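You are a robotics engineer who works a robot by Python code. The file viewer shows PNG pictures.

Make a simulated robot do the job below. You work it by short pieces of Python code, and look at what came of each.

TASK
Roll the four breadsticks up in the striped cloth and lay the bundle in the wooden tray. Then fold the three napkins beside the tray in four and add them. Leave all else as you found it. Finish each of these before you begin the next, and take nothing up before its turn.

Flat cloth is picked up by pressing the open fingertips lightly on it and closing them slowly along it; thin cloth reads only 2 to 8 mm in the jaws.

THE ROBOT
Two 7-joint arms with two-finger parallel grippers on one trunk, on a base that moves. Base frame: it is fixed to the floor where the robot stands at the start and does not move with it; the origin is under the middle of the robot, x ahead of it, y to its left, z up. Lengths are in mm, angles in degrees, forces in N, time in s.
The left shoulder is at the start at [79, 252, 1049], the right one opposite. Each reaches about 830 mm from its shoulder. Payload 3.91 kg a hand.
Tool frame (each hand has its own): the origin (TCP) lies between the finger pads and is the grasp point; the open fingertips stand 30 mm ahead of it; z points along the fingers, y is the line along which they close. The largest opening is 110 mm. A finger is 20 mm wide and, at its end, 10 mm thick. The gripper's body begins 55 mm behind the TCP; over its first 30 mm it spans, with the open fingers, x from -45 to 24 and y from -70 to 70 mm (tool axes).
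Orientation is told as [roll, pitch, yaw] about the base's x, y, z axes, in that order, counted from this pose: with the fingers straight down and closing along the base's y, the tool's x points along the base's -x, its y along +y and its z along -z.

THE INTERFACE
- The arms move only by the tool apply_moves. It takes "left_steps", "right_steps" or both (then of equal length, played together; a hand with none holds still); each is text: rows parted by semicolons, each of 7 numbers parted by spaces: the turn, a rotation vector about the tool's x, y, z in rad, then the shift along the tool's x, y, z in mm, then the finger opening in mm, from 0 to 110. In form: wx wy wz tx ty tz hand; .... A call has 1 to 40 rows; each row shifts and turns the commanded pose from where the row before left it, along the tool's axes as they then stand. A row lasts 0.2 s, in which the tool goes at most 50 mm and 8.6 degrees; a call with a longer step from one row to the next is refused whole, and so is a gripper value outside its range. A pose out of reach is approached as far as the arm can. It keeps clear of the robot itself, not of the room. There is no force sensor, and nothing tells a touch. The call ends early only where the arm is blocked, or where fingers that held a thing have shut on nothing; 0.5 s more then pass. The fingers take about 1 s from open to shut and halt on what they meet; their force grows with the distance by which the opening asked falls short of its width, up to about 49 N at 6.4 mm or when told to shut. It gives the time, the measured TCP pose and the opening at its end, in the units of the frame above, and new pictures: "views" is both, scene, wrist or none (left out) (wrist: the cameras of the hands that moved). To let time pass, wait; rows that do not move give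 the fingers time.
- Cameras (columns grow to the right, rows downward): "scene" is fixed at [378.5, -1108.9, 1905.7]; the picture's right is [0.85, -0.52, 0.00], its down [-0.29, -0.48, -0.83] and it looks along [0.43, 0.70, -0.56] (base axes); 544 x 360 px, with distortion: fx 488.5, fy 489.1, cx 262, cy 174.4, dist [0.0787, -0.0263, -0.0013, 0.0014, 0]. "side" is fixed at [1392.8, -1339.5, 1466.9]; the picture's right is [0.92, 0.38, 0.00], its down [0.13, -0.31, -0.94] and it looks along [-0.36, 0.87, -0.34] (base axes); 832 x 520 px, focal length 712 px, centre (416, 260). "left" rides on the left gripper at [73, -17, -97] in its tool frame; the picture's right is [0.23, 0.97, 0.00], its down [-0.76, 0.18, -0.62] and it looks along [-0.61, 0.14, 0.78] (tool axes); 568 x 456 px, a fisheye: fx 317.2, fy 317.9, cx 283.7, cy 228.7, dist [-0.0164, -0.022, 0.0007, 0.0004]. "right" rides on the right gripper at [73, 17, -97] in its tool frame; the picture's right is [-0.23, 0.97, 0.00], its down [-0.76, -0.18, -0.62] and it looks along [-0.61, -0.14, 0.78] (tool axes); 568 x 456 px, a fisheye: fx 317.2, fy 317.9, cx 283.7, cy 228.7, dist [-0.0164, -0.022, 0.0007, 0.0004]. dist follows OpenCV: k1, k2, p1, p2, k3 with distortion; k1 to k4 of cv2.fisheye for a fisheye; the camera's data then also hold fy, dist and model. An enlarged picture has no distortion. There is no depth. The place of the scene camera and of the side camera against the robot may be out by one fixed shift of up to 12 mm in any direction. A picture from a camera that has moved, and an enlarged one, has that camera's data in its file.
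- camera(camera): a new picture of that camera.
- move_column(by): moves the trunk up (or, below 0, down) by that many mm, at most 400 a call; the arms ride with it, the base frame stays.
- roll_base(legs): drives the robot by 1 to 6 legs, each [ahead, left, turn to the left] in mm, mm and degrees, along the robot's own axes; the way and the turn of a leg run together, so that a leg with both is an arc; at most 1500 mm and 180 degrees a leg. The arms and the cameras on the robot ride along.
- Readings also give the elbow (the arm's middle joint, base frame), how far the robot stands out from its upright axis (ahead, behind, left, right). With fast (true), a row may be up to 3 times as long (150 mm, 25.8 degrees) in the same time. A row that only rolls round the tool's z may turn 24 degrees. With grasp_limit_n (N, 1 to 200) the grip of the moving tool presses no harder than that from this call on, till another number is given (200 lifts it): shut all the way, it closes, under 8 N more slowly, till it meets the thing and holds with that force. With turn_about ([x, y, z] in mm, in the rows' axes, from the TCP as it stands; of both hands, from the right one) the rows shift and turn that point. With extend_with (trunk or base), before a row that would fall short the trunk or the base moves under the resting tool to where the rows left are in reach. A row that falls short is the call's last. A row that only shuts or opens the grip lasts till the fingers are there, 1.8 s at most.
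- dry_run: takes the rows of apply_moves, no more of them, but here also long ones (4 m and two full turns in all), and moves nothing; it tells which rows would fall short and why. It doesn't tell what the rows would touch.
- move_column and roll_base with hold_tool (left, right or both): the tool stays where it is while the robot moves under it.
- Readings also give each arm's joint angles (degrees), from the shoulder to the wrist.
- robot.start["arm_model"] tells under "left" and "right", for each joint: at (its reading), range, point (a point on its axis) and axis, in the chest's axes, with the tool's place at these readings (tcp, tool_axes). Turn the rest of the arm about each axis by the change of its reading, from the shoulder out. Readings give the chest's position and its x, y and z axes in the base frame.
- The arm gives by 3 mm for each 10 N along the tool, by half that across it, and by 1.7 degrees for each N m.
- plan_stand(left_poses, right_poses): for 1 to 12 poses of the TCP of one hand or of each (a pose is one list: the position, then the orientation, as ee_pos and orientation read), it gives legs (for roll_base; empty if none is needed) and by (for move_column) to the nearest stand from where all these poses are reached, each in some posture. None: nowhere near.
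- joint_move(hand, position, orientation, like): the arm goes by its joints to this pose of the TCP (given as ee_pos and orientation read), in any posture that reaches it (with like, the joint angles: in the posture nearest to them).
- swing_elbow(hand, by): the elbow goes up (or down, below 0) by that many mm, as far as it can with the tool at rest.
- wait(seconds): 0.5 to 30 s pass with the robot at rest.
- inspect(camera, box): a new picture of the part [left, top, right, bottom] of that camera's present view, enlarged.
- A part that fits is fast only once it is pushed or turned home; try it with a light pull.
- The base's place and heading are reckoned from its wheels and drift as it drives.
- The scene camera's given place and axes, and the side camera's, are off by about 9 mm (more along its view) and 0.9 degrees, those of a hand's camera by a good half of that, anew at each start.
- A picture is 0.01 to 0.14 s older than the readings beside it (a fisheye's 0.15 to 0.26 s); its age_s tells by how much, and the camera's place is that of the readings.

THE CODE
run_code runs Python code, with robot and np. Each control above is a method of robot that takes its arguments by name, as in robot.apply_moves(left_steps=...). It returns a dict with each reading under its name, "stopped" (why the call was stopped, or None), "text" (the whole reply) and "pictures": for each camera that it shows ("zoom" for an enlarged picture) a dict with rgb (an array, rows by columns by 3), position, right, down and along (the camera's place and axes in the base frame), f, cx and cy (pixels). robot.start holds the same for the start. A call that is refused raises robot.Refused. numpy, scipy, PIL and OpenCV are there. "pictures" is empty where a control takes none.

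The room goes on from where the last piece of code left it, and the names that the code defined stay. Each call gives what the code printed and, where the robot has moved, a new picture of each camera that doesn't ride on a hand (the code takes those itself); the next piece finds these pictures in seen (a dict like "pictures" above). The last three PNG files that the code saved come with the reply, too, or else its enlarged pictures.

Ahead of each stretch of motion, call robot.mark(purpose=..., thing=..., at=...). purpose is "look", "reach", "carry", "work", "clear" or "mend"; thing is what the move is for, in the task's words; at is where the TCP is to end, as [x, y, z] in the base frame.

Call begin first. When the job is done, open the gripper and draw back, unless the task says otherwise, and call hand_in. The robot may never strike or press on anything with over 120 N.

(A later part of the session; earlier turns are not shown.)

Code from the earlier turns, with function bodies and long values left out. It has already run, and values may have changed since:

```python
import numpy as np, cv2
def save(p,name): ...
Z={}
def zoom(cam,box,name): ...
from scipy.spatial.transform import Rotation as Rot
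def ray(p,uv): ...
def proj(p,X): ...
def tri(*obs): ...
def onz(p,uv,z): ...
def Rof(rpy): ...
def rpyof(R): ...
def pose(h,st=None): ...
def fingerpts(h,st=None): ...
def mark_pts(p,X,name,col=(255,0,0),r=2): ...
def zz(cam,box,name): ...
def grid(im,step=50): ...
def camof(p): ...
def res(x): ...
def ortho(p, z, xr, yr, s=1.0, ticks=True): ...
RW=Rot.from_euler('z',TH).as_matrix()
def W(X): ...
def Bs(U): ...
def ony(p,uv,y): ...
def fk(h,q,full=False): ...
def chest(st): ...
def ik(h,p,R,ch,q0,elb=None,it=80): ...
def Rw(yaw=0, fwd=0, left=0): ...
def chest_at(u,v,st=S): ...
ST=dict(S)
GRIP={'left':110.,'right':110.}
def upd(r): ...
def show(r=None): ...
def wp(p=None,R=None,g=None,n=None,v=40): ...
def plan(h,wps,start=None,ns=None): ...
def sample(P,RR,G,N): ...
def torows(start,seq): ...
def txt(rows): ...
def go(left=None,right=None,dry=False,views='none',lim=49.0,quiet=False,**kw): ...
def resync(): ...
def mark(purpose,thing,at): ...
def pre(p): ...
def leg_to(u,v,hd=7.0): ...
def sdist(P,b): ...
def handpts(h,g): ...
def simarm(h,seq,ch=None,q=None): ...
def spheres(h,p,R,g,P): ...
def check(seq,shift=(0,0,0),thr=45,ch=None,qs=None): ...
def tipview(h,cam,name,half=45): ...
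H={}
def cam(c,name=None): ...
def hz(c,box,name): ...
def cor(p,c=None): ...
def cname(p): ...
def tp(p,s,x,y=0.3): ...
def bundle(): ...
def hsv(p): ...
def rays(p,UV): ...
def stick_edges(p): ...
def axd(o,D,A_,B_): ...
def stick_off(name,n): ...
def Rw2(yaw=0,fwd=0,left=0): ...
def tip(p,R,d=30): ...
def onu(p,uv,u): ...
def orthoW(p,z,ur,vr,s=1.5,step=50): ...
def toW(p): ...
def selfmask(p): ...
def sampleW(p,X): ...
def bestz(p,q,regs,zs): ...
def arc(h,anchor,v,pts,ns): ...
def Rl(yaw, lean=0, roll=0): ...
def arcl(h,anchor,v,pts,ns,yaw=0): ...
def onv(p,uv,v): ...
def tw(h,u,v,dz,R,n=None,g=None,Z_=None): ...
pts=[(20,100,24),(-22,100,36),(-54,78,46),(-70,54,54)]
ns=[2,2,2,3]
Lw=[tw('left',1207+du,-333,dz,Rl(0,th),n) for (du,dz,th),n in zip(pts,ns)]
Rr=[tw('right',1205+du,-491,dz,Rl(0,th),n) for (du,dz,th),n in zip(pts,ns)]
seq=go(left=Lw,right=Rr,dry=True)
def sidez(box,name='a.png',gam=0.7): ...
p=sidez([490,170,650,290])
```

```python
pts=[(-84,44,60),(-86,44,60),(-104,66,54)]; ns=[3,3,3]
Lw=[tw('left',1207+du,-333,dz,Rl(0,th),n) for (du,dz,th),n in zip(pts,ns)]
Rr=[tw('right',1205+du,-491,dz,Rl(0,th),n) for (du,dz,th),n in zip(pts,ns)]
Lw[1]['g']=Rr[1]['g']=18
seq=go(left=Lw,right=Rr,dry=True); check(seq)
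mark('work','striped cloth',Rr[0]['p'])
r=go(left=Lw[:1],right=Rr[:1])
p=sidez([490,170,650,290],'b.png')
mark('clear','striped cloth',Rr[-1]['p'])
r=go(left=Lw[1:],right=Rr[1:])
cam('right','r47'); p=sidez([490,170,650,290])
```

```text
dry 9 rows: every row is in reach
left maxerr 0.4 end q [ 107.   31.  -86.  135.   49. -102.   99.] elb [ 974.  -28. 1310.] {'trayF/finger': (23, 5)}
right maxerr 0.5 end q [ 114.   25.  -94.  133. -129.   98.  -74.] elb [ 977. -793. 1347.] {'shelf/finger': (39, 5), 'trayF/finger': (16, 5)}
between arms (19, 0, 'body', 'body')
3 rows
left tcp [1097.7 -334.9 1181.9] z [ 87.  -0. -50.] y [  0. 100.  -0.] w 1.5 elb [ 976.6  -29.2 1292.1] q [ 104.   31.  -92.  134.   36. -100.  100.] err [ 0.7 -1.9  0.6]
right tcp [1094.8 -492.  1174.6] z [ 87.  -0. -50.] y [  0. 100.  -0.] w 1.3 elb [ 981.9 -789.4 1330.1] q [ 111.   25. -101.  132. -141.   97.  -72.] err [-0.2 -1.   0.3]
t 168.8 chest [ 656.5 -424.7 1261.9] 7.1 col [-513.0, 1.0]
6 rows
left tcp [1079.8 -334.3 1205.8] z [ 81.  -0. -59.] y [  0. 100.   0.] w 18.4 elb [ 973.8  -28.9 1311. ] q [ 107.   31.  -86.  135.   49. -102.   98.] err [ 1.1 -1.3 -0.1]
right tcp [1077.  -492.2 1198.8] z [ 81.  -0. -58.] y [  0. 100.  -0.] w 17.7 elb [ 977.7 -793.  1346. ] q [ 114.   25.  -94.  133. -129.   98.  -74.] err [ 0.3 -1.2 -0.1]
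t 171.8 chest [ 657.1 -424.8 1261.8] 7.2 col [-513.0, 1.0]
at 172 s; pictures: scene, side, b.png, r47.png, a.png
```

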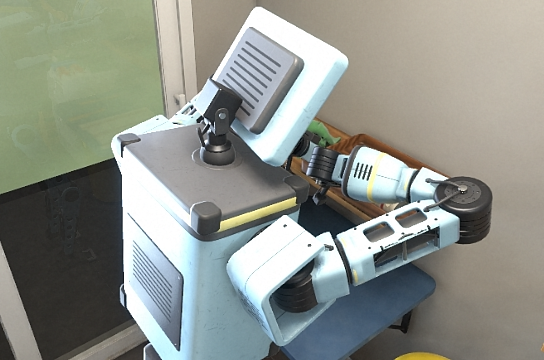

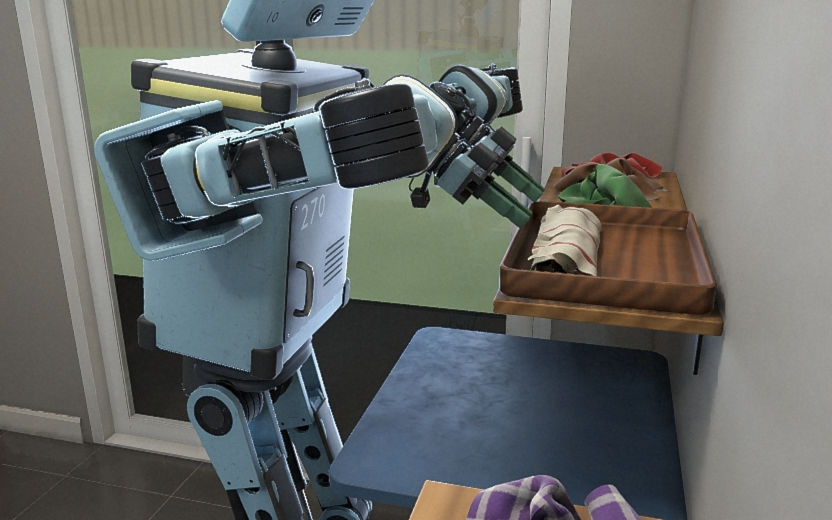

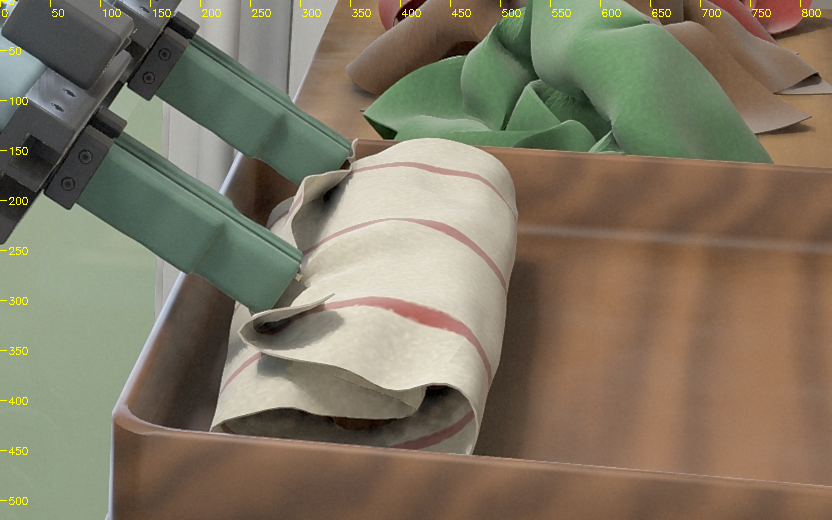

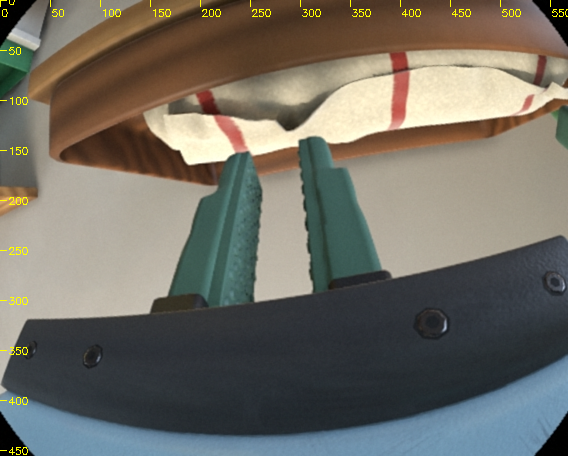

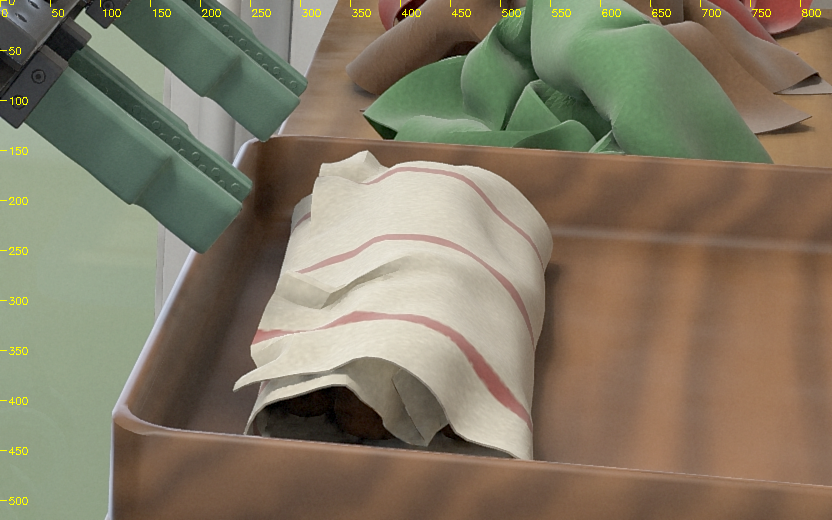

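```python
p=cor(Z['zz1']); print([onv(p,uv,-535) for uv in((255,335),(285,400),(385,425),(528,425))],[onv(p,uv,-432) for uv in((298,271),(400,237),(534,335))])
Rp=Rl(0,2)
Lw=[wp(tip((1095,-270,1230),Rl(0,35)),Rl(0,35),n=4),wp(tip((1080,-225,1230),Rl(0,25)),Rl(0,25),30,n=4),wp(n=3)]
Rr=[tw('right',1104,-470,66,Rl(0,26),4,45),tw('right',1104,-432,50,Rp,4,70),tw('right',1104,-432,7,Rp,4)]
seq=go(left=Lw,right=Rr,dry=True); check(seq)
```

```text
[array([1119.5, -535. , 1158.3]), array([1130.5, -535. , 1136.8]), array([1163.2, -535. , 1131.2]), array([1208.3, -535. , 1135.6])] [array([1123.9, -432. , 1150.2]), array([1158.8, -432. , 1165.6]), array([1207.5, -432. , 1133.4])]
dry 12 rows: every row is in reach
left maxerr 0.5 end q [ 111.   48.  -73.  123.   89. -101.   74.] elb [ 911.   56. 1327.] {}
right maxerr 0.2 end q [ 105.   13.  -86.   91.  -84.   95. -102.] elb [1004. -724. 1307.] {'trayF/finger': (4, 11), 'shelf/finger': (10, 11)}
between arms (35, 0, 'body', 'body')
at 172 s; pictures: scene, side
```

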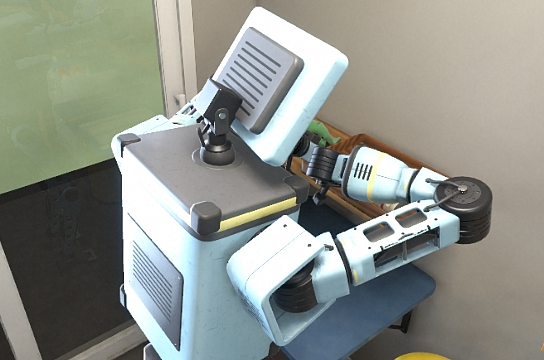

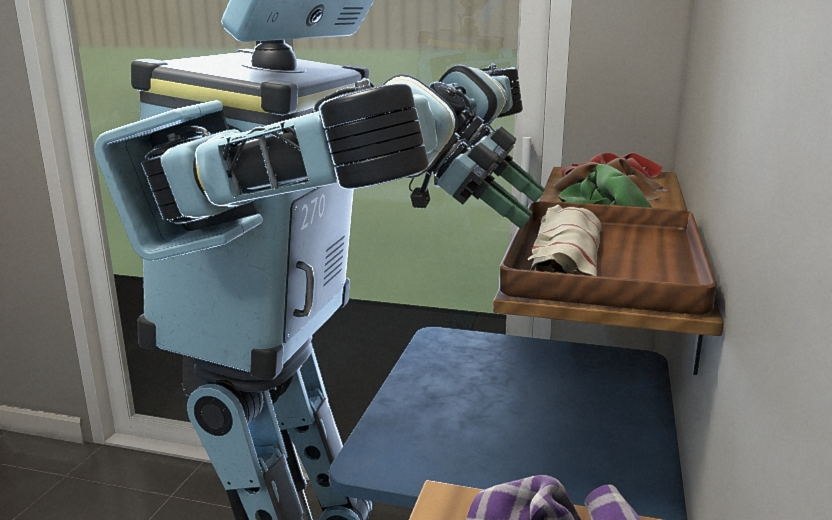

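```python
Rr=[tw('right',1106,-470,66,Rl(0,26),4,45),tw('right',1107,-432,52,Rp,4,70)]
mark('reach','bundle',tw('right',1107,-432,7,Rp)['p'])
r=go(left=Lw[:2],right=Rr)
cam('right','r48'); tipview('right','side','a',half=60)
save(np.hstack([orthoW(cor(H['r48']),1150,(1050,1250),(-580,-280),2),orthoW(cor(H['r48']),1125,(1050,1250),(-580,-280),2)]),'b.png')
```

```text
8 rows
left tcp [1068.4 -226.5 1256.7] z [ 43.  -0. -90.] y [ -0. 100.  -0.] w 30.4 elb [ 911.7   55.5 1326. ] q [ 111.   48.  -73.  123.   88. -101.   74.] err [ 1.  -1.5 -0.5]
right tcp [1106.4 -433.1 1197.3] z [   3.   -0. -100.] y [  0. 100.   0.] w 69.8 elb [1000.9 -719.4 1328. ] q [ 108.   12.  -83.   87.  -81.  100. -104.] err [ 0.4 -1.1  0. ]
t 174.5 chest [ 656.5 -424.8 1262. ] 7.1 col [-513.0, 1.0]
a [[437.0, 332.0], [376.0, 329.0], [372.0, 338.0], [434.0, 340.0], [459.0, 277.0], [401.0, 274.0], [404.0, 267.0], [461.0, 269.0]]
at 174 s; pictures: scene, side, r48.png, a.png, b.png
```

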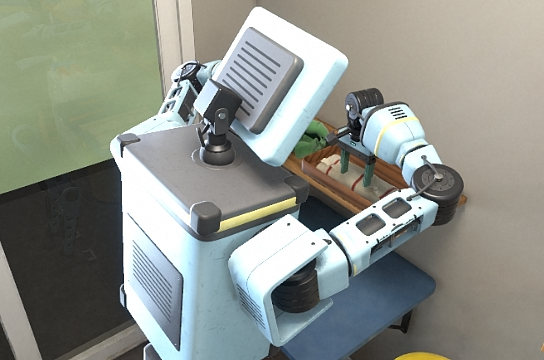

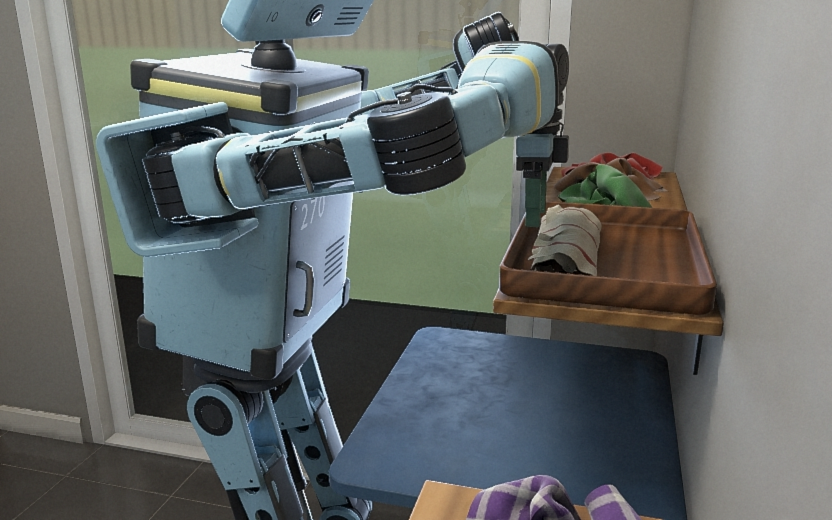

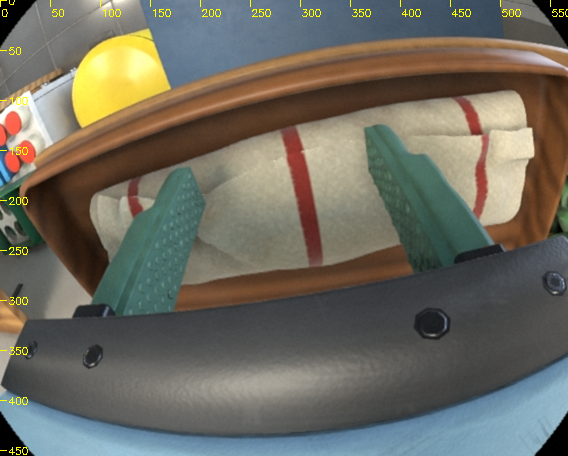

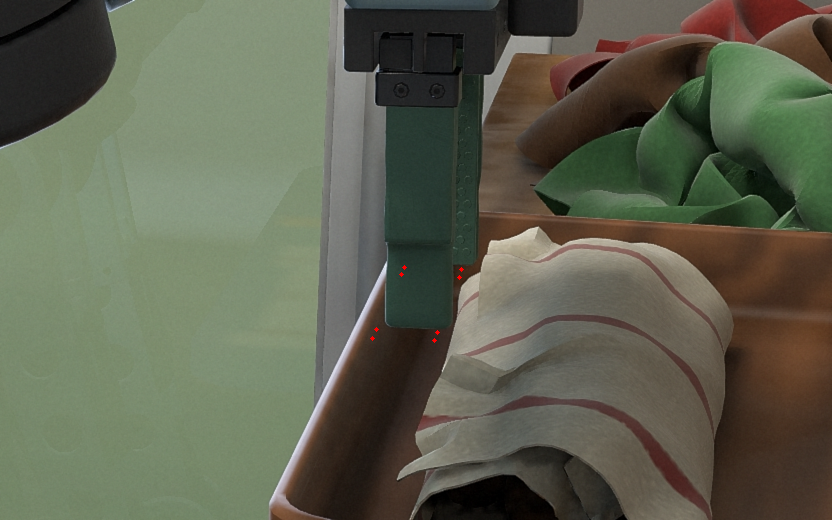

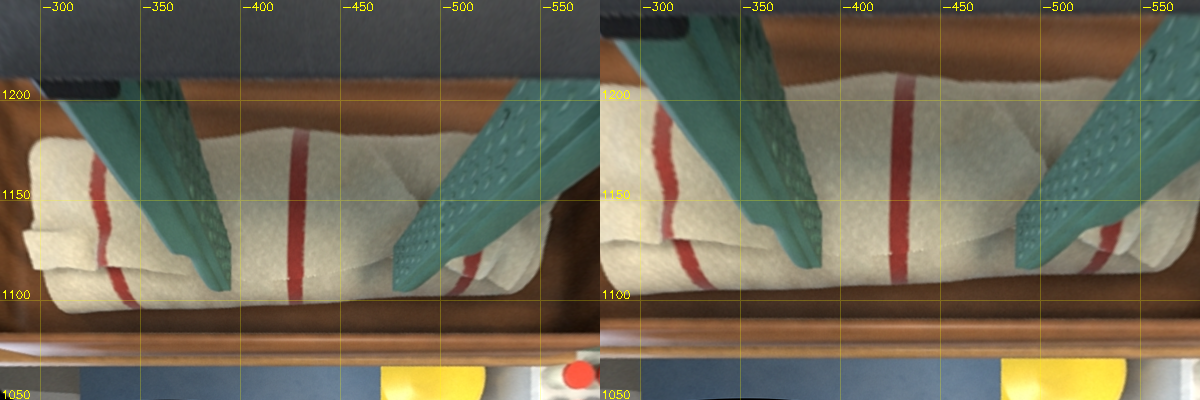

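```python
Rp=Rl(0,0); Rq=Rl(0,10)
Rr=[tw('right',1097,-430,45,Rp,1),tw('right',1097,-430,8,Rp,3),tw('right',1130,-430,6,Rp,3),tw('right',1226,-432,6,Rq,6)]
seq=go(right=Rr,dry=True); check(seq)
mark('carry','bundle',Rr[-1]['p'])
r=go(right=Rr)
cam('right','r49'); p=sidez([560,170,730,300])
```

```text
dry 13 rows: every row is in reach
right maxerr 0.5 end q [ 105.    6.  -88.   65.  -93.   91. -121.] elb [1007. -680. 1305.] {'trayF/finger': (-2, 3), 'shelf/finger': (8, 12)}
between arms (67, 0, 'body', 'body')
13 rows
left tcp [1068.2 -226.7 1256.7] z [ 43.  -0. -90.] y [  0. 100.  -0.] w 30.4 elb [ 912.5   55.1 1325. ] q [ 111.   48.  -72.  123.   88. -102.   74.] err [ 0.9 -1.7 -0.5]
right tcp [1221.9 -433.1 1151.3] z [ 17.   0. -99.] y [ -0. 100.   0.] w 69.8 elb [1007.4 -680.8 1305.8] q [ 105.    6.  -88.   65.  -92.   90. -121.] err [ 1.1 -1.1  0.5]
t 177.5 chest [ 657.2 -424.9 1261.5] 7.3 col [-513.0, 1.0]
at 177 s; pictures: scene, side, r49.png, a.png
```

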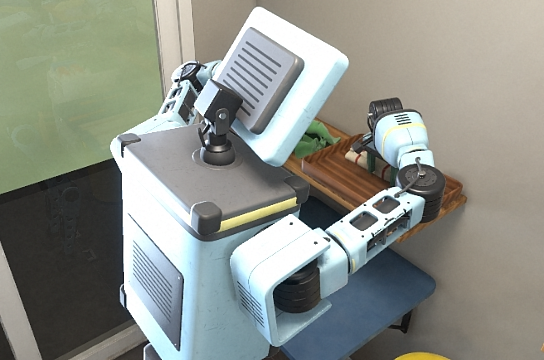

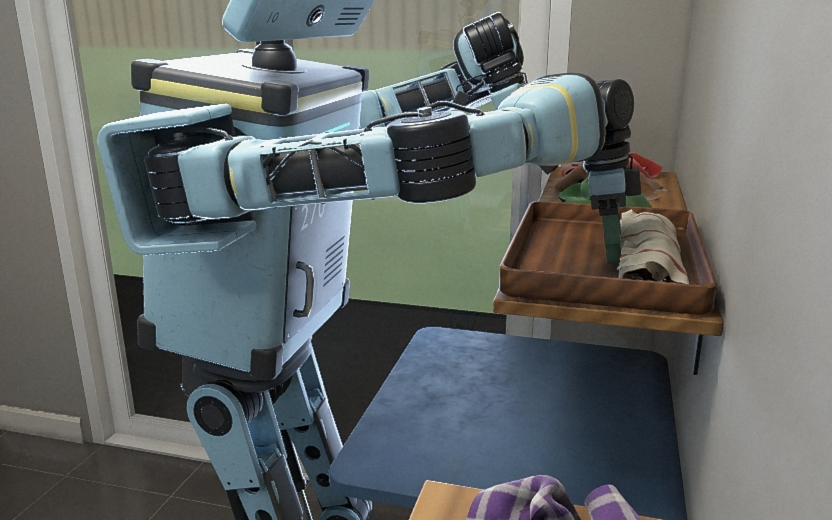

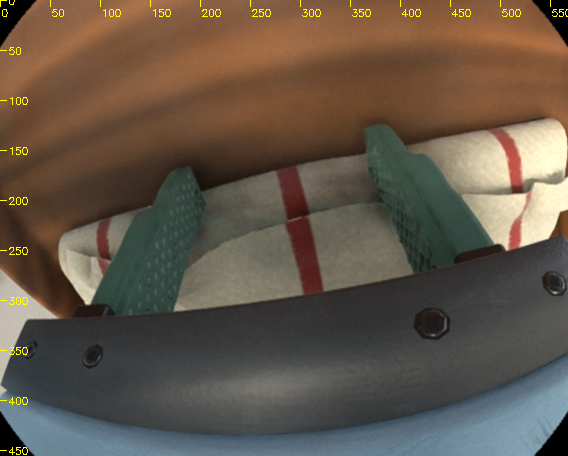

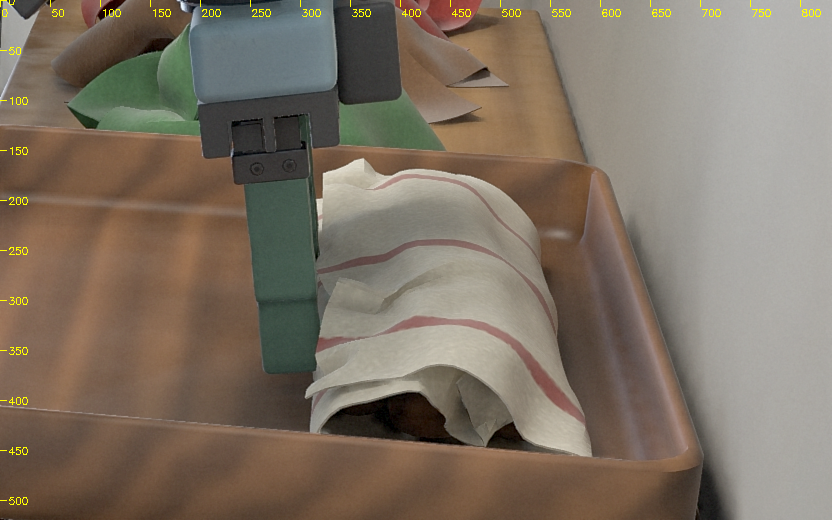

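```python
cam('left','l50')
p=zz('side',[540,140,690,230],'sd_nap'); save(grid(p['rgb']),'a.png')
```

```text
at 177 s; pictures: l50.png, a.png
```

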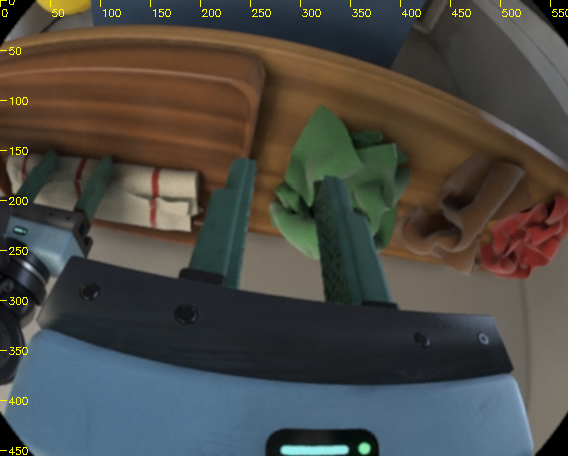

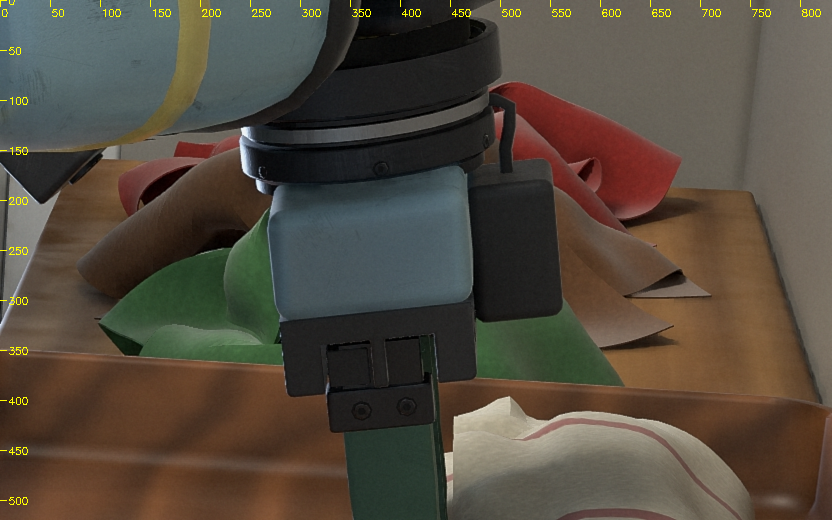

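```python
print(W(tri((cor(H['l50']),(322,105)),(cor(H['l39']),(74,106)))[0]),tri((cor(H['l50']),(322,105)),(cor(H['l39']),(74,106)))[1])
print(W(tri((cor(H['l50']),(322,105)),(cor(Z['sc_nap']),(321,331)))[0]))
p=hz('left',[250,80,430,270],'lz50'); save(grid(p['rgb']),'a.png')
def big(p,box,s=3):
    im=p['rgb'][box[1]:box[3],box[0]:box[2]]; im=cv2.resize(im,None,fx=s,fy=s,interpolation=cv2.INTER_CUBIC)
    for x in range((box[0]//20+1)*20,box[2],20):
        X=int((x-box[0]+.5)*s); cv2.line(im,(X,0),(X,6),(255,255,0),1); cv2.putText(im,str(x),(X+1,16),0,0.33,(255,255,0),1)
    for y in range((box[1]//20+1)*20,box[3],20):
        Y=int((y-box[1]+.5)*s); cv2.line(im,(0,Y),(6,Y),(255,255,0),1); cv2.putText(im,str(y),(8,Y+4),0,0.33,(255,255,0),1)
    return im
save(big(H['l39'],(50,85,230,270),3),'b.png'); save(big(Z['sc_nap'],(250,140,520,345),3),'c.png')
```

```text
[1120.  -203.2 1119.9] [0.3, 0.3]
[1131.2 -201.2 1108.8]
at 177 s; pictures: a.png, b.png, c.png
```

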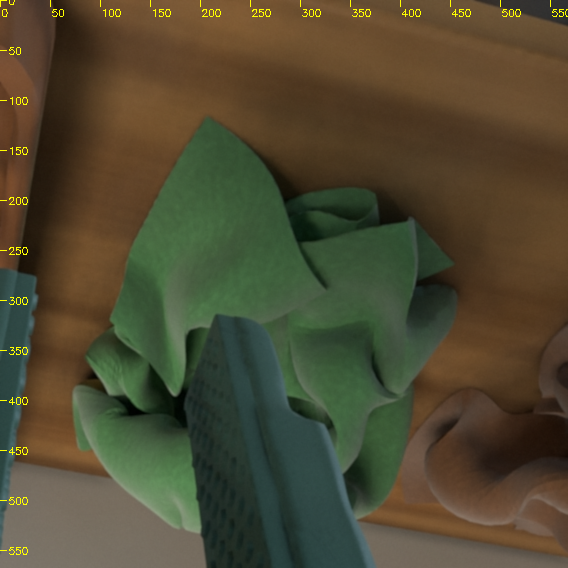

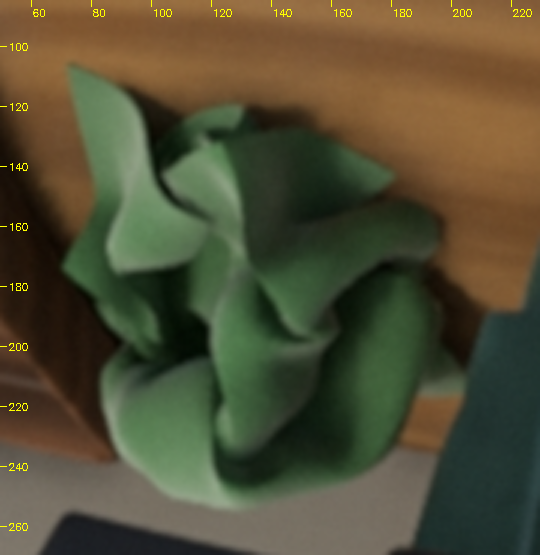

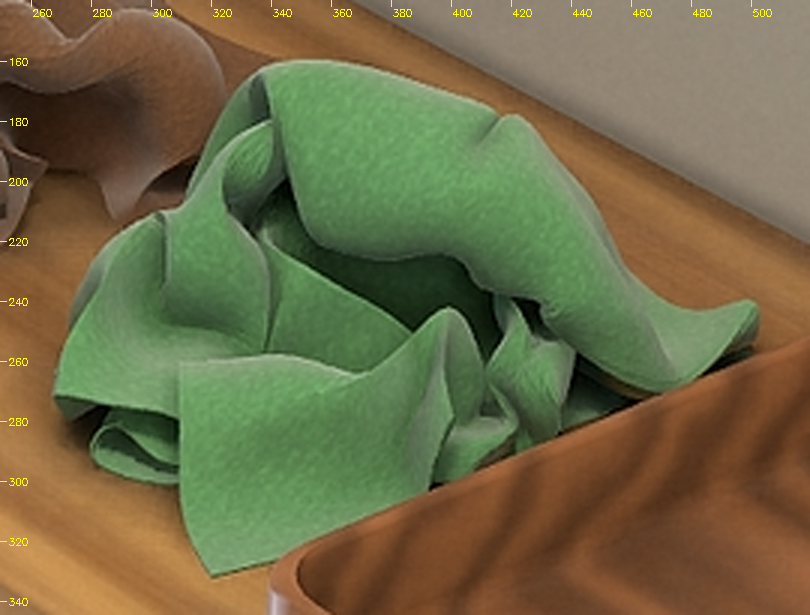

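```python
a=cor(H['lz50']); b=cor(H['l39'])
for n,u,v in (('tip',(207,117),(73,106)),('right',(112,322),(71,173)),('left end',(325,288),(117,157)),('peak',(177,392),(89,174)),('other corner',(453,265),(181,143))):
    X,e=tri((a,u),(b,v)); print(n,W(X),e)
def epi(p,uv,q,poly):
    # point on the polyline (pixels in q) that best meets the ray of uv in p
    best=(1e9,)
    for A_,B_ in zip(poly[:-1],poly[1:]):
        for s in np.linspace(0,1,30):
            X,e=tri((p,uv),(q,np.array(A_)*(1-s)+np.array(B_)*s))
            if e[0]<best[0]: best=(e[0],W(X))
    return best
poly=[(73,106),(85,111),(94,119),(98,130),(100,142),(106,151),(117,157)]
sc_=cor(Z['sc_nap']); poly2=[(321,331),(313,318),(309,300),(309,280),(309,261)]
for uv in ((235,138),(262,165),(283,205),(300,245)): print(uv,[W(onz(a,uv,z)) for z in (1125,1145)])
print('shelf front',W(onz(cor(H['l50']),(300,48),1116)),W(onz(cor(H['l50']),(400,72),1116)),'tray',W(onz(cor(H['l50']),(265,70),1152)),W(onz(cor(H['l50']),(257,150),1152)))
```

```text
tip [1120.4 -204.5 1119.9] [0.1, 0.1]
right [1182.8 -216.3 1150.7] [0.5, 0.5]
left end [1150.2 -155.3 1145.7] [0.0, 0.0]
peak [1184.3 -191.6 1159.6] [10.9, 10.9]
other corner [1155.1 -106.8 1119.5] [0.1, 0.1]
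(235, 138) [array([1120.7, -195.7, 1125. ]), array([1103.7, -200.8, 1145. ])]
(262, 165) [array([1127.8, -185. , 1125. ]), array([1110. , -191.2, 1145. ])]
(283, 205) [array([1141. , -173.1, 1125. ]), array([1121.8, -180.6, 1145. ])]
(300, 245) [array([1156.1, -161.1, 1125. ]), array([1135.3, -169.9, 1145. ])]
shelf front [1075.5 -231.5 1116. ] [1070.4 -158.4 1116. ] tray [1075.6 -250.3 1152. ] [1152.6 -245.  1152. ]
at 177 s; pictures: none, as the robot has not moved
```

```python
Rg=Rl(17,3)
Lw=[wp(tip((1115,-207,1190),Rl(8,14)),Rl(8,14),28,n=3),wp(tip((1140,-197,1150),Rg),Rg,n=3),wp(tip((1141,-197,1114),Rg),n=4)]
Rr=[tw('right',1200,-436,25,Rl(0,12),3),tw('right',1150,-480,100,Rl(5,22),3,50),tw('right',1085,-560,120,Rl(15,30),4,36)]
seq=go(left=Lw,right=Rr,dry=True); check(seq)
mark('reach','green napkin',Lw[-1]['p'])
r=go(left=Lw,right=Rr)
cam('left','l51'); p=sidez([500,150,700,300])
```

```text
dry 10 rows: every row is in reach
left maxerr 0.3 end q [ 100.   44.  -80.  100.   91. -100.   73.] elb [ 939.   35. 1275.] {'trayL/finger': (27, 9), 'shelf/finger': (1, 9)}
right maxerr 0.4 end q [ 116.   43.  -79.  124.  -92.   90. -113.] elb [ 924. -883. 1350.] {'shelf/finger': (10, 0)}
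between arms (92, 2, 'body', 'body')
10 rows
left tcp [1140.1 -198.7 1147.9] z [   5.    1. -100.] y [-29.  96.  -0.] w 27.4 elb [ 939.1   32.5 1276.2] q [ 100.   43.  -80.   99.   91. -100.   72.] err [ 0.6 -1.3  3.9]
right tcp [1071.2 -565.8 1261.5] z [ 48.  13. -86.] y [-26.  97.   0.] w 35.7 elb [ 923.1 -884.2 1347.1] q [ 115.   43.  -78.  123.  -93.   91. -114.] err [ 0.7 -1.9  0.2]
t 180.5 chest [ 655.7 -425.1 1262. ] 7.1 col [-513.0, 1.0]
at 181 s; pictures: scene, side, l51.png, a.png
```

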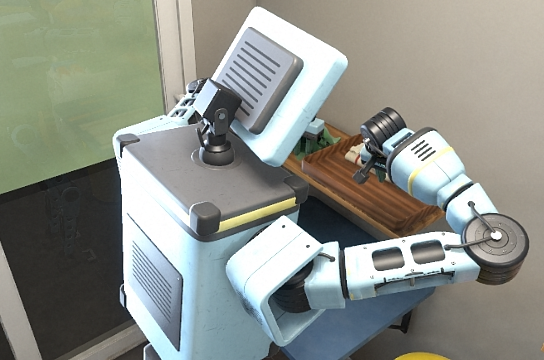

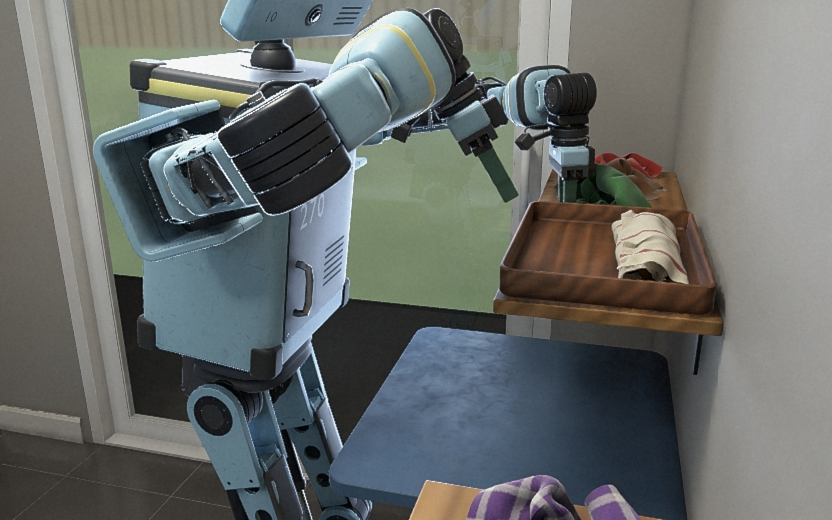

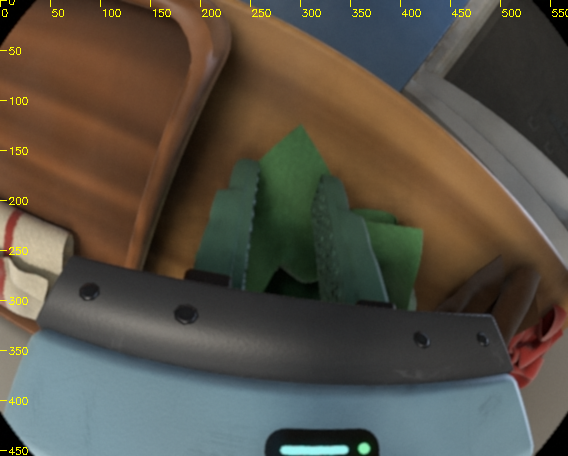

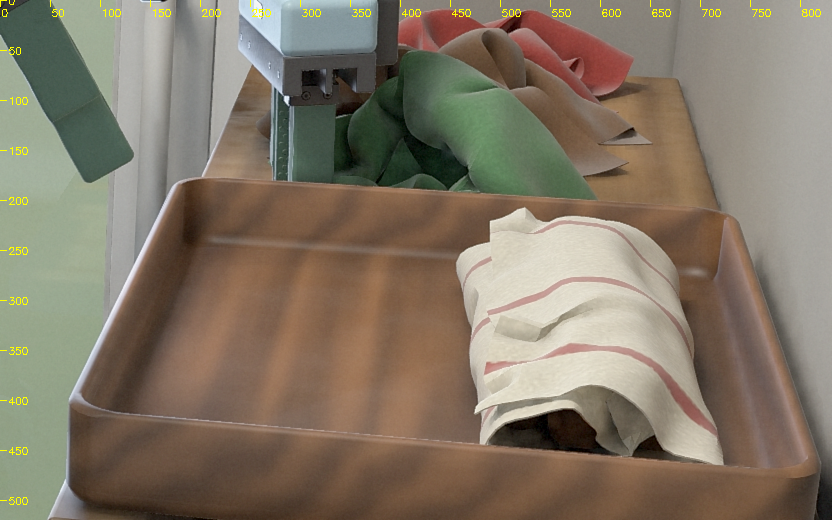

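```python
GRIP['left']=27.
r=go(left=[wp(tip((1141,-197,1115),Rg),g=0,n=6),wp(n=1)])
cam('left','l52')
if ST['left_gripper_width']>0.6:
    mark('carry','green napkin',tip((1135,-185,1230),Rl(12,15)))
    r=go(left=[wp(tip((1143,-193,1150),Rl(17,6)),Rl(17,6),n=2),wp(tip((1135,-185,1230),Rl(12,15)),Rl(12,15),n=3)])
    cam('left','l53'); p=sidez([500,90,720,260])
```

```text
7 rows
left tcp [1140.6 -199.1 1147.9] z [   5.    1. -100.] y [-29.  96.  -0.] w 1.8 elb [ 939.1   32.5 1276.2] q [ 100.   43.  -80.   99.   91. -100.   73.] err [ 1.1 -1.6  2.9]
right tcp [1071.3 -565.7 1262.3] z [ 49.  13. -86.] y [-26.  97.   0.] w 35.7 elb [ 923.1 -884.2 1347.1] q [ 115.   43.  -78.  123.  -93.   91. -114.] err [ 0.8 -1.8  1. ]
t 183.3 chest [ 656.1 -425.  1262. ] 7.1 col [-513.0, 1.0]
5 rows
left tcp [1128.2 -188.3 1258.6] z [ 26.   6. -97.] y [-21.  98.   0.] w 1.8 elb [ 919.1   43.2 1338. ] q [ 114.   45.  -80.  104.   92. -104.   70.] err [ 0.8 -1.7 -0.4]
right tcp [1071.8 -565.7 1261.1] z [ 48.  13. -86.] y [-26.  97.   0.] w 35.7 elb [ 923.1 -884.2 1347.1] q [ 115.   43.  -78.  123.  -93.   91. -114.] err [ 1.3 -1.9 -0.2]
t 184.8 chest [ 656.2 -424.9 1262. ] 7.1 col [-513.0, 1.0]
at 185 s; pictures: scene, side, l52.png, l53.png, a.png
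```

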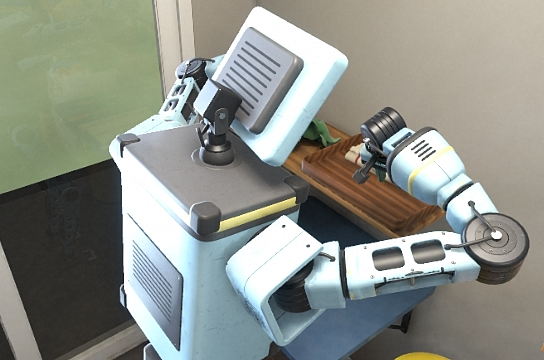

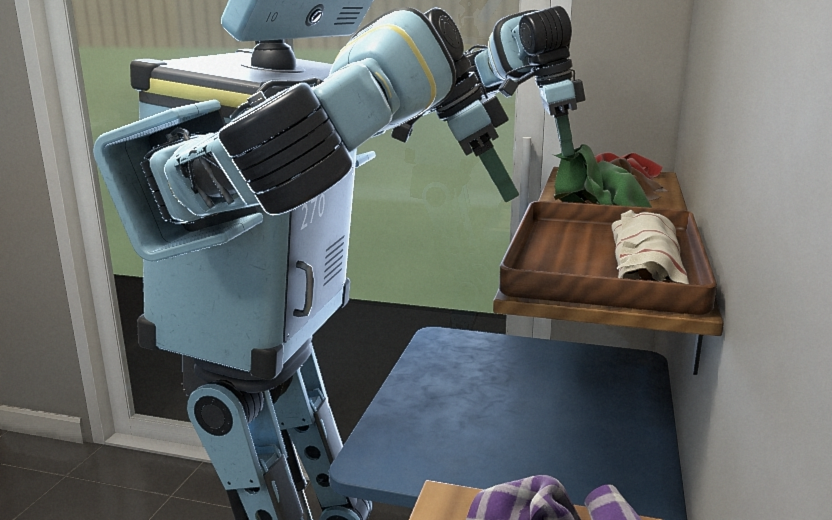

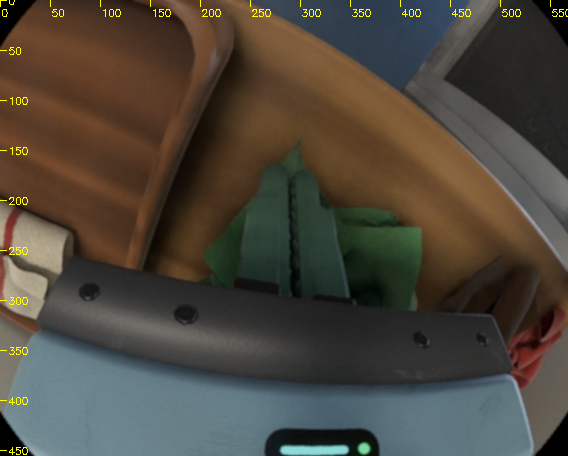

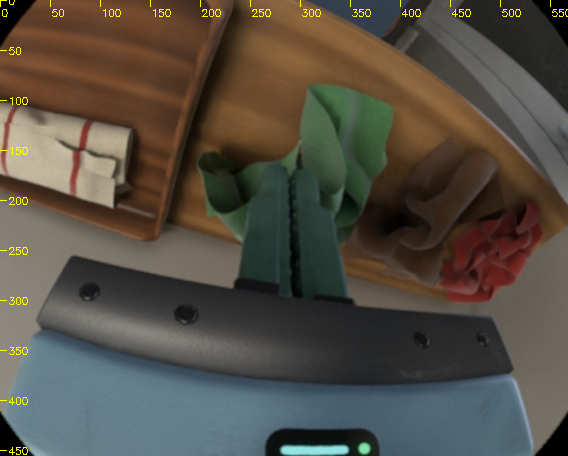

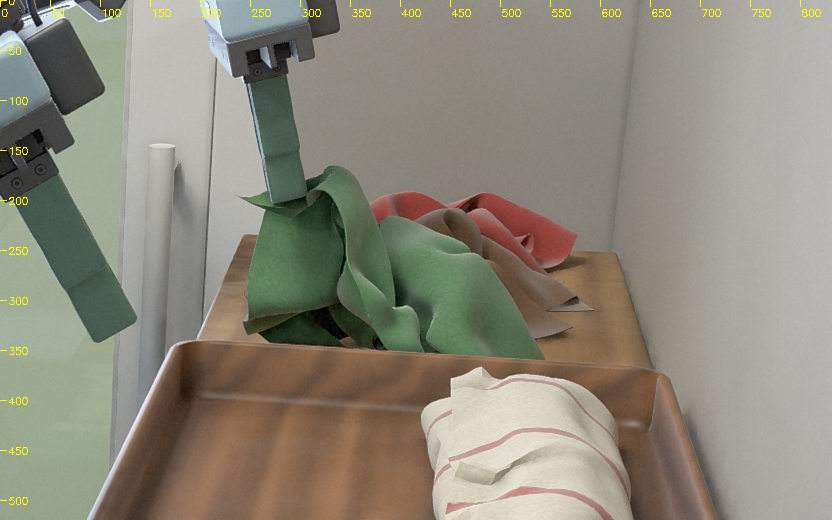

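```python
Lw=[wp(tip((1130,-180,1320),Rl(5,28)),Rl(5,28),n=3),wp(tip((1115,-185,1410),Rl(-5,42)),Rl(-5,42),n=3)]
Rr=[wp(tip((1075,-575,1215),Rl(25,35)),Rl(25,35),n=3),wp(tip((1060,-590,1190),Rl(40,45)),Rl(40,45),n=3)]
seq=go(left=Lw,right=Rr,dry=True); check(seq)
mark('carry','green napkin',(1015,-160,1430))
r=go(left=Lw,right=Rr,quiet=True)
r=robot.roll_base(legs=[leg_to(572,-402)]); upd(r); resync(); show(r); print(ST['robot x, y, heading'])
p=sidez([400,0,720,330]); cam('right','r54');
```

```text
dry 6 rows: every row is in reach
left maxerr 0.0 end q [ 128.   49.  -69.  107.   89. -101.   53.] elb [ 877.   60. 1392.] {}
right maxerr 0.5 end q [ 102.   67.  -75.  139. -101.   64. -142.] elb [ 832. -971. 1280.] {'trayF/finger': (34, 5), 'trayR/finger': (34, 5)}
between arms (254, 0, 'body', 'body')
left tcp [ 998.  -161.9 1431.7] z [ 67.  -5. -74.] y [  8. 100.   0.] w 1.8 elb [ 781.7   80.1 1391. ] q [ 128.   48.  -68.  107.   88. -102.   54.] err [0. 0. 0.]
right tcp [ 948.6 -582.6 1210.7] z [ 54.  45. -71.] y [-64.  76.  -0.] w 35.7 elb [ 736.7 -950.  1281. ] q [ 103.   67.  -76.  140. -100.   64. -142.] err [0. 0. 0.]
t 189.5 chest [ 561.  -403.7 1261.6] 7.4 col [-513.0, 2.0]
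[620.0, -328.0, 7.4]
at 190 s; pictures: scene, side, a.png, r54.png
```

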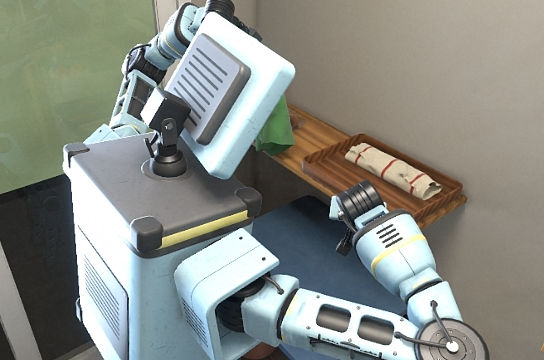

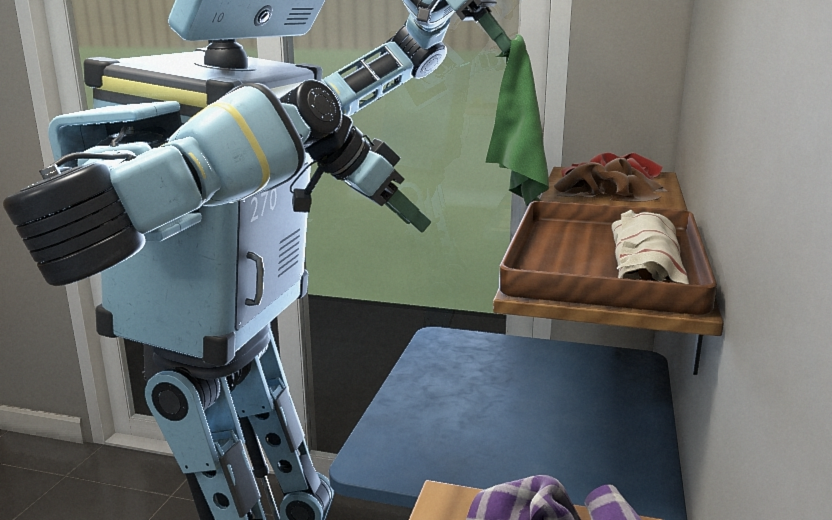

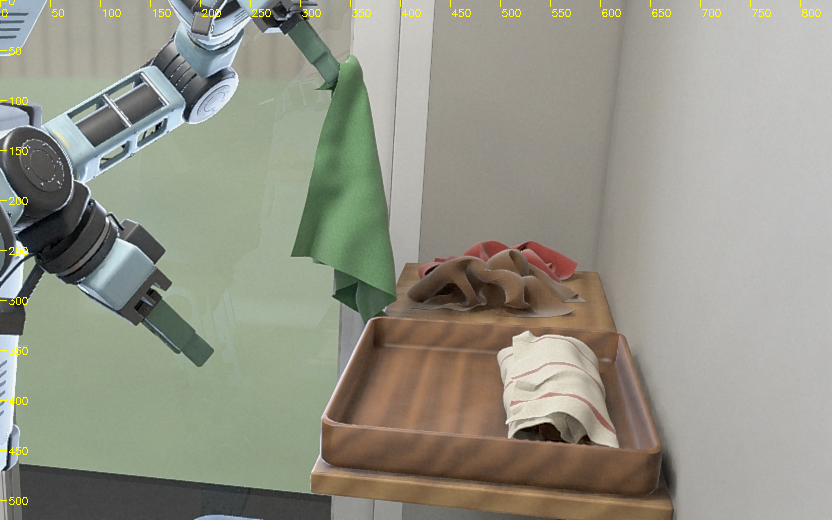

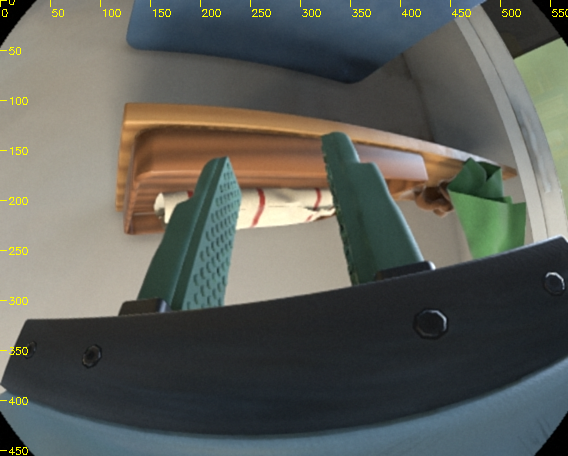

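```python
def sideR(p,off=(-7,7,-5)):
    q=dict(cor(p)); q['position']=q['position']+Bs(off); return q
Z['sdh']=Z['zz1']
p=hz('right',[420,130,568,270],'rz54'); save(grid(p['rgb']),'a.png')
for uv in((526,204),(449,183),(499,168),(470,157)):
    for uv2 in((292,256),(333,294),(397,293)):
        X,e=tri((cor(H['r54']),uv),(sideR(Z['sdh']),uv2))
        if e[0]<12: print(uv,uv2,W(X),e)
print(W(fingerpts('left',ST).mean(0)))
p=zz('side',[465,20,575,220],'zz2'); save(grid(p['rgb']),'b.png')
```

```text
(526, 204) (292, 256) [ 972.8 -178.9 1205. ] [5.8, 5.8]
(449, 183) (333, 294) [1039.6 -278.2 1173. ] [6.5, 6.5]
(449, 183) (397, 293) [1100.5 -156.8 1151. ] [6.0, 6.0]
(499, 168) (333, 294) [1017.8 -116.8 1141.3] [0.2, 0.2]
(499, 168) (397, 293) [1080.9   91.5 1102.6] [3.0, 3.0]
[1018.  -163.4 1409.4]
at 194 s; pictures: a.png, b.png
```

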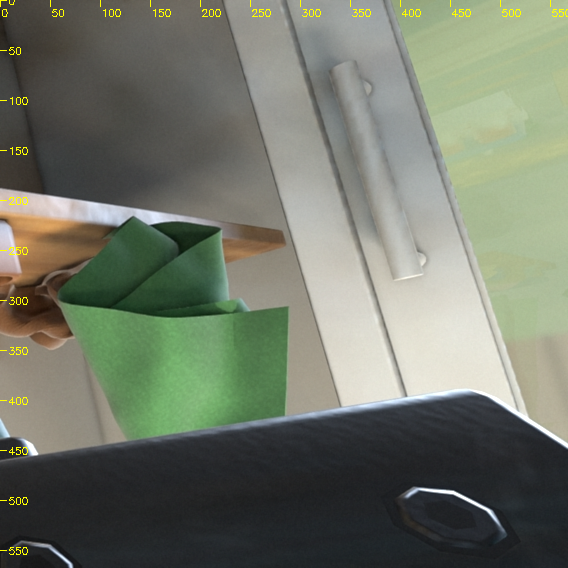

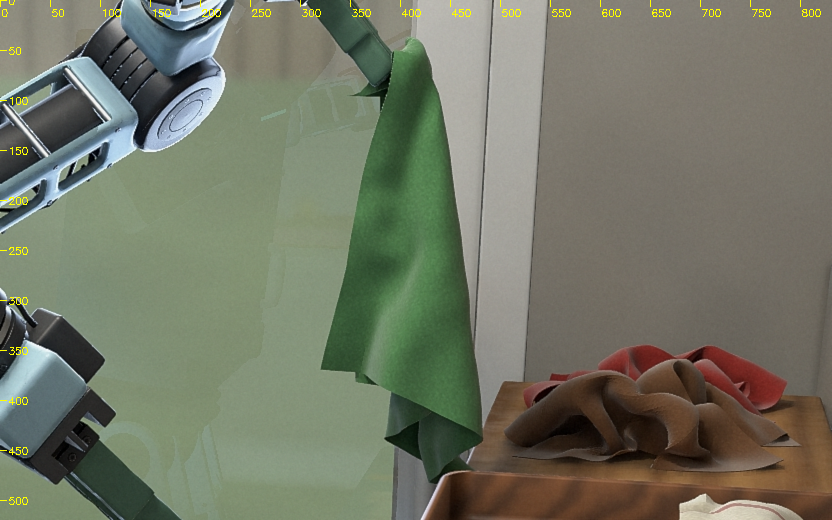

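```python
def Ro(hd,pitch,roll=0):
    # fingers point along heading hd (room), pitch down; roll 0 = camera on top, positive about the fingers
    h,p=np.radians([hd,pitch]); z=np.array([np.cos(h)*np.cos(p),np.sin(h)*np.cos(p),-np.sin(p)]); x=np.array([np.cos(h)*np.sin(p),np.sin(h)*np.sin(p),np.cos(p)])
    return RW@np.stack([x,np.cross(z,x),z],1)@Rot.from_euler('z',roll,degrees=True).as_matrix()
def tq(p,R,n=None,g=None,v=40): return wp(tip(p,R),R,g,n,v)
Lw=[tq((985,-200,1385),Rl(15,32),7),tq((968,-285,1290),Rl(42,20),8),tq((965,-320,1220),Rl(65,10),8)]
Rr=[tq((945,-545,1140),Ro(48,38,-125),7),tq((932,-500,1075),Ro(58,26,-62),8),tq((925,-458,1035),Ro(65,15,0),8,36)]
seq=go(left=Lw,right=Rr,dry=True); check(seq)
```

```text
dry 23 rows: right hand would fall short: row 6, 7 (row 6: joint 4 at its end (1 is at the shoulder); short by 5.0 mm and 4.0 degrees; another posture of the arm reaches the last pose; with extend_with the robot looks for a place from which the rows are in reach)
left maxerr 0.5 end q [ 120.   21.  -86.  100.  107. -106.  145.] elb [ 876.  -59. 1385.] {}
right maxerr 6.3 end q [  46.   61.  -70.  135. -146.   14.   22.] elb [ 709. -931. 1119.] {}
between arms (197, 20, 'cam', 'cam')
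at 194 s; pictures: scene, side
```

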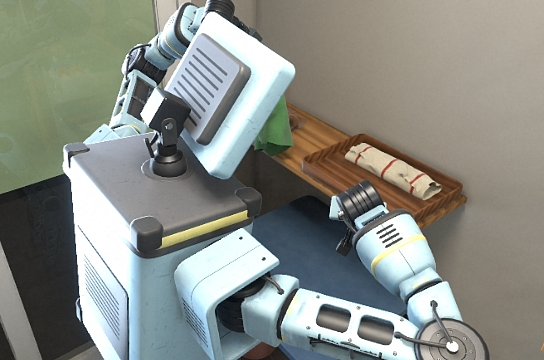

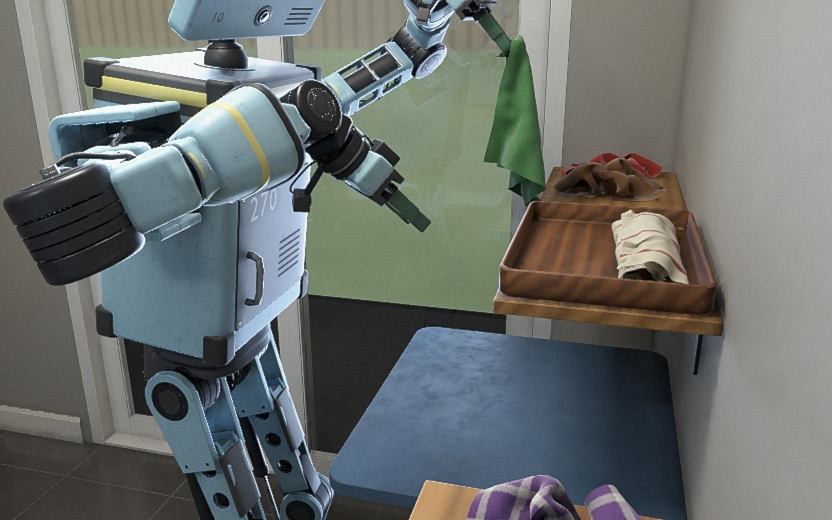

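```python
Rr=[tq((965,-545,1135),Ro(52,40,-125),7),tq((945,-505,1080),Ro(60,32,-62),8),tq((928,-452,1045),Ro(65,25,0),8,36)]
seq=go(left=Lw,right=Rr,dry=True); check(seq)
def ok(left=None,right=None):
    import io,contextlib
    f=io.StringIO()
    with contextlib.redirect_stdout(f): seq=go(left=left,right=right,dry=True)
    print(f.getvalue().strip()); check(seq); return 'every row is in reach' in f.getvalue()
if ok(Lw,Rr):
    mark('carry','green napkin',Lw[-1]['p'])
    r=go(left=Lw,right=Rr)
    robot.wait(seconds=1.0)
    cam('right','r55'); cam('left','l55'); p=sidez([400,130,580,340])
```

```text
dry 23 rows: every row is in reach
left maxerr 0.5 end q [ 120.   21.  -86.  100.  107. -106.  145.] elb [ 876.  -59. 1385.] {}
right maxerr 0.5 end q [  51.   57.  -65.  137. -133.   32.   16.] elb [ 731. -920. 1119.] {}
between arms (162, 21, 'cam', 'cam')
dry 23 rows: every row is in reach
left maxerr 0.5 end q [ 120.   21.  -86.  100.  107. -106.  145.] elb [ 876.  -59. 1385.] {}
right maxerr 0.5 end q [  51.   57.  -65.  137. -133.   32.   16.] elb [ 731. -920. 1119.] {}
between arms (162, 21, 'cam', 'cam')
23 rows
left tcp [ 963.3 -324.2 1250. ] z [  8.  16. -98.] y [-90.  43.  -0.] w 1.8 elb [ 844.3  -64.4 1443. ] q [ 133.   20. -102.  100.  116.  -94.  140.] err [0.5 0.5 0.5]
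right tcp [ 915.9 -475.9 1058.1] z [ 38.  82. -42.] y [ 91. -42.  -0.] w 35.7 elb [ 729.5 -917.9 1117. ] q [  50.   57.  -65.  137. -132.   33.   15.] err [-0.6  0.8  0.4]
t 199.8 chest [ 559.9 -403.1 1261.4] 7.3 col [-513.0, 2.0]
at 201 s; pictures: scene, side, r55.png, l55.png, a.png
```

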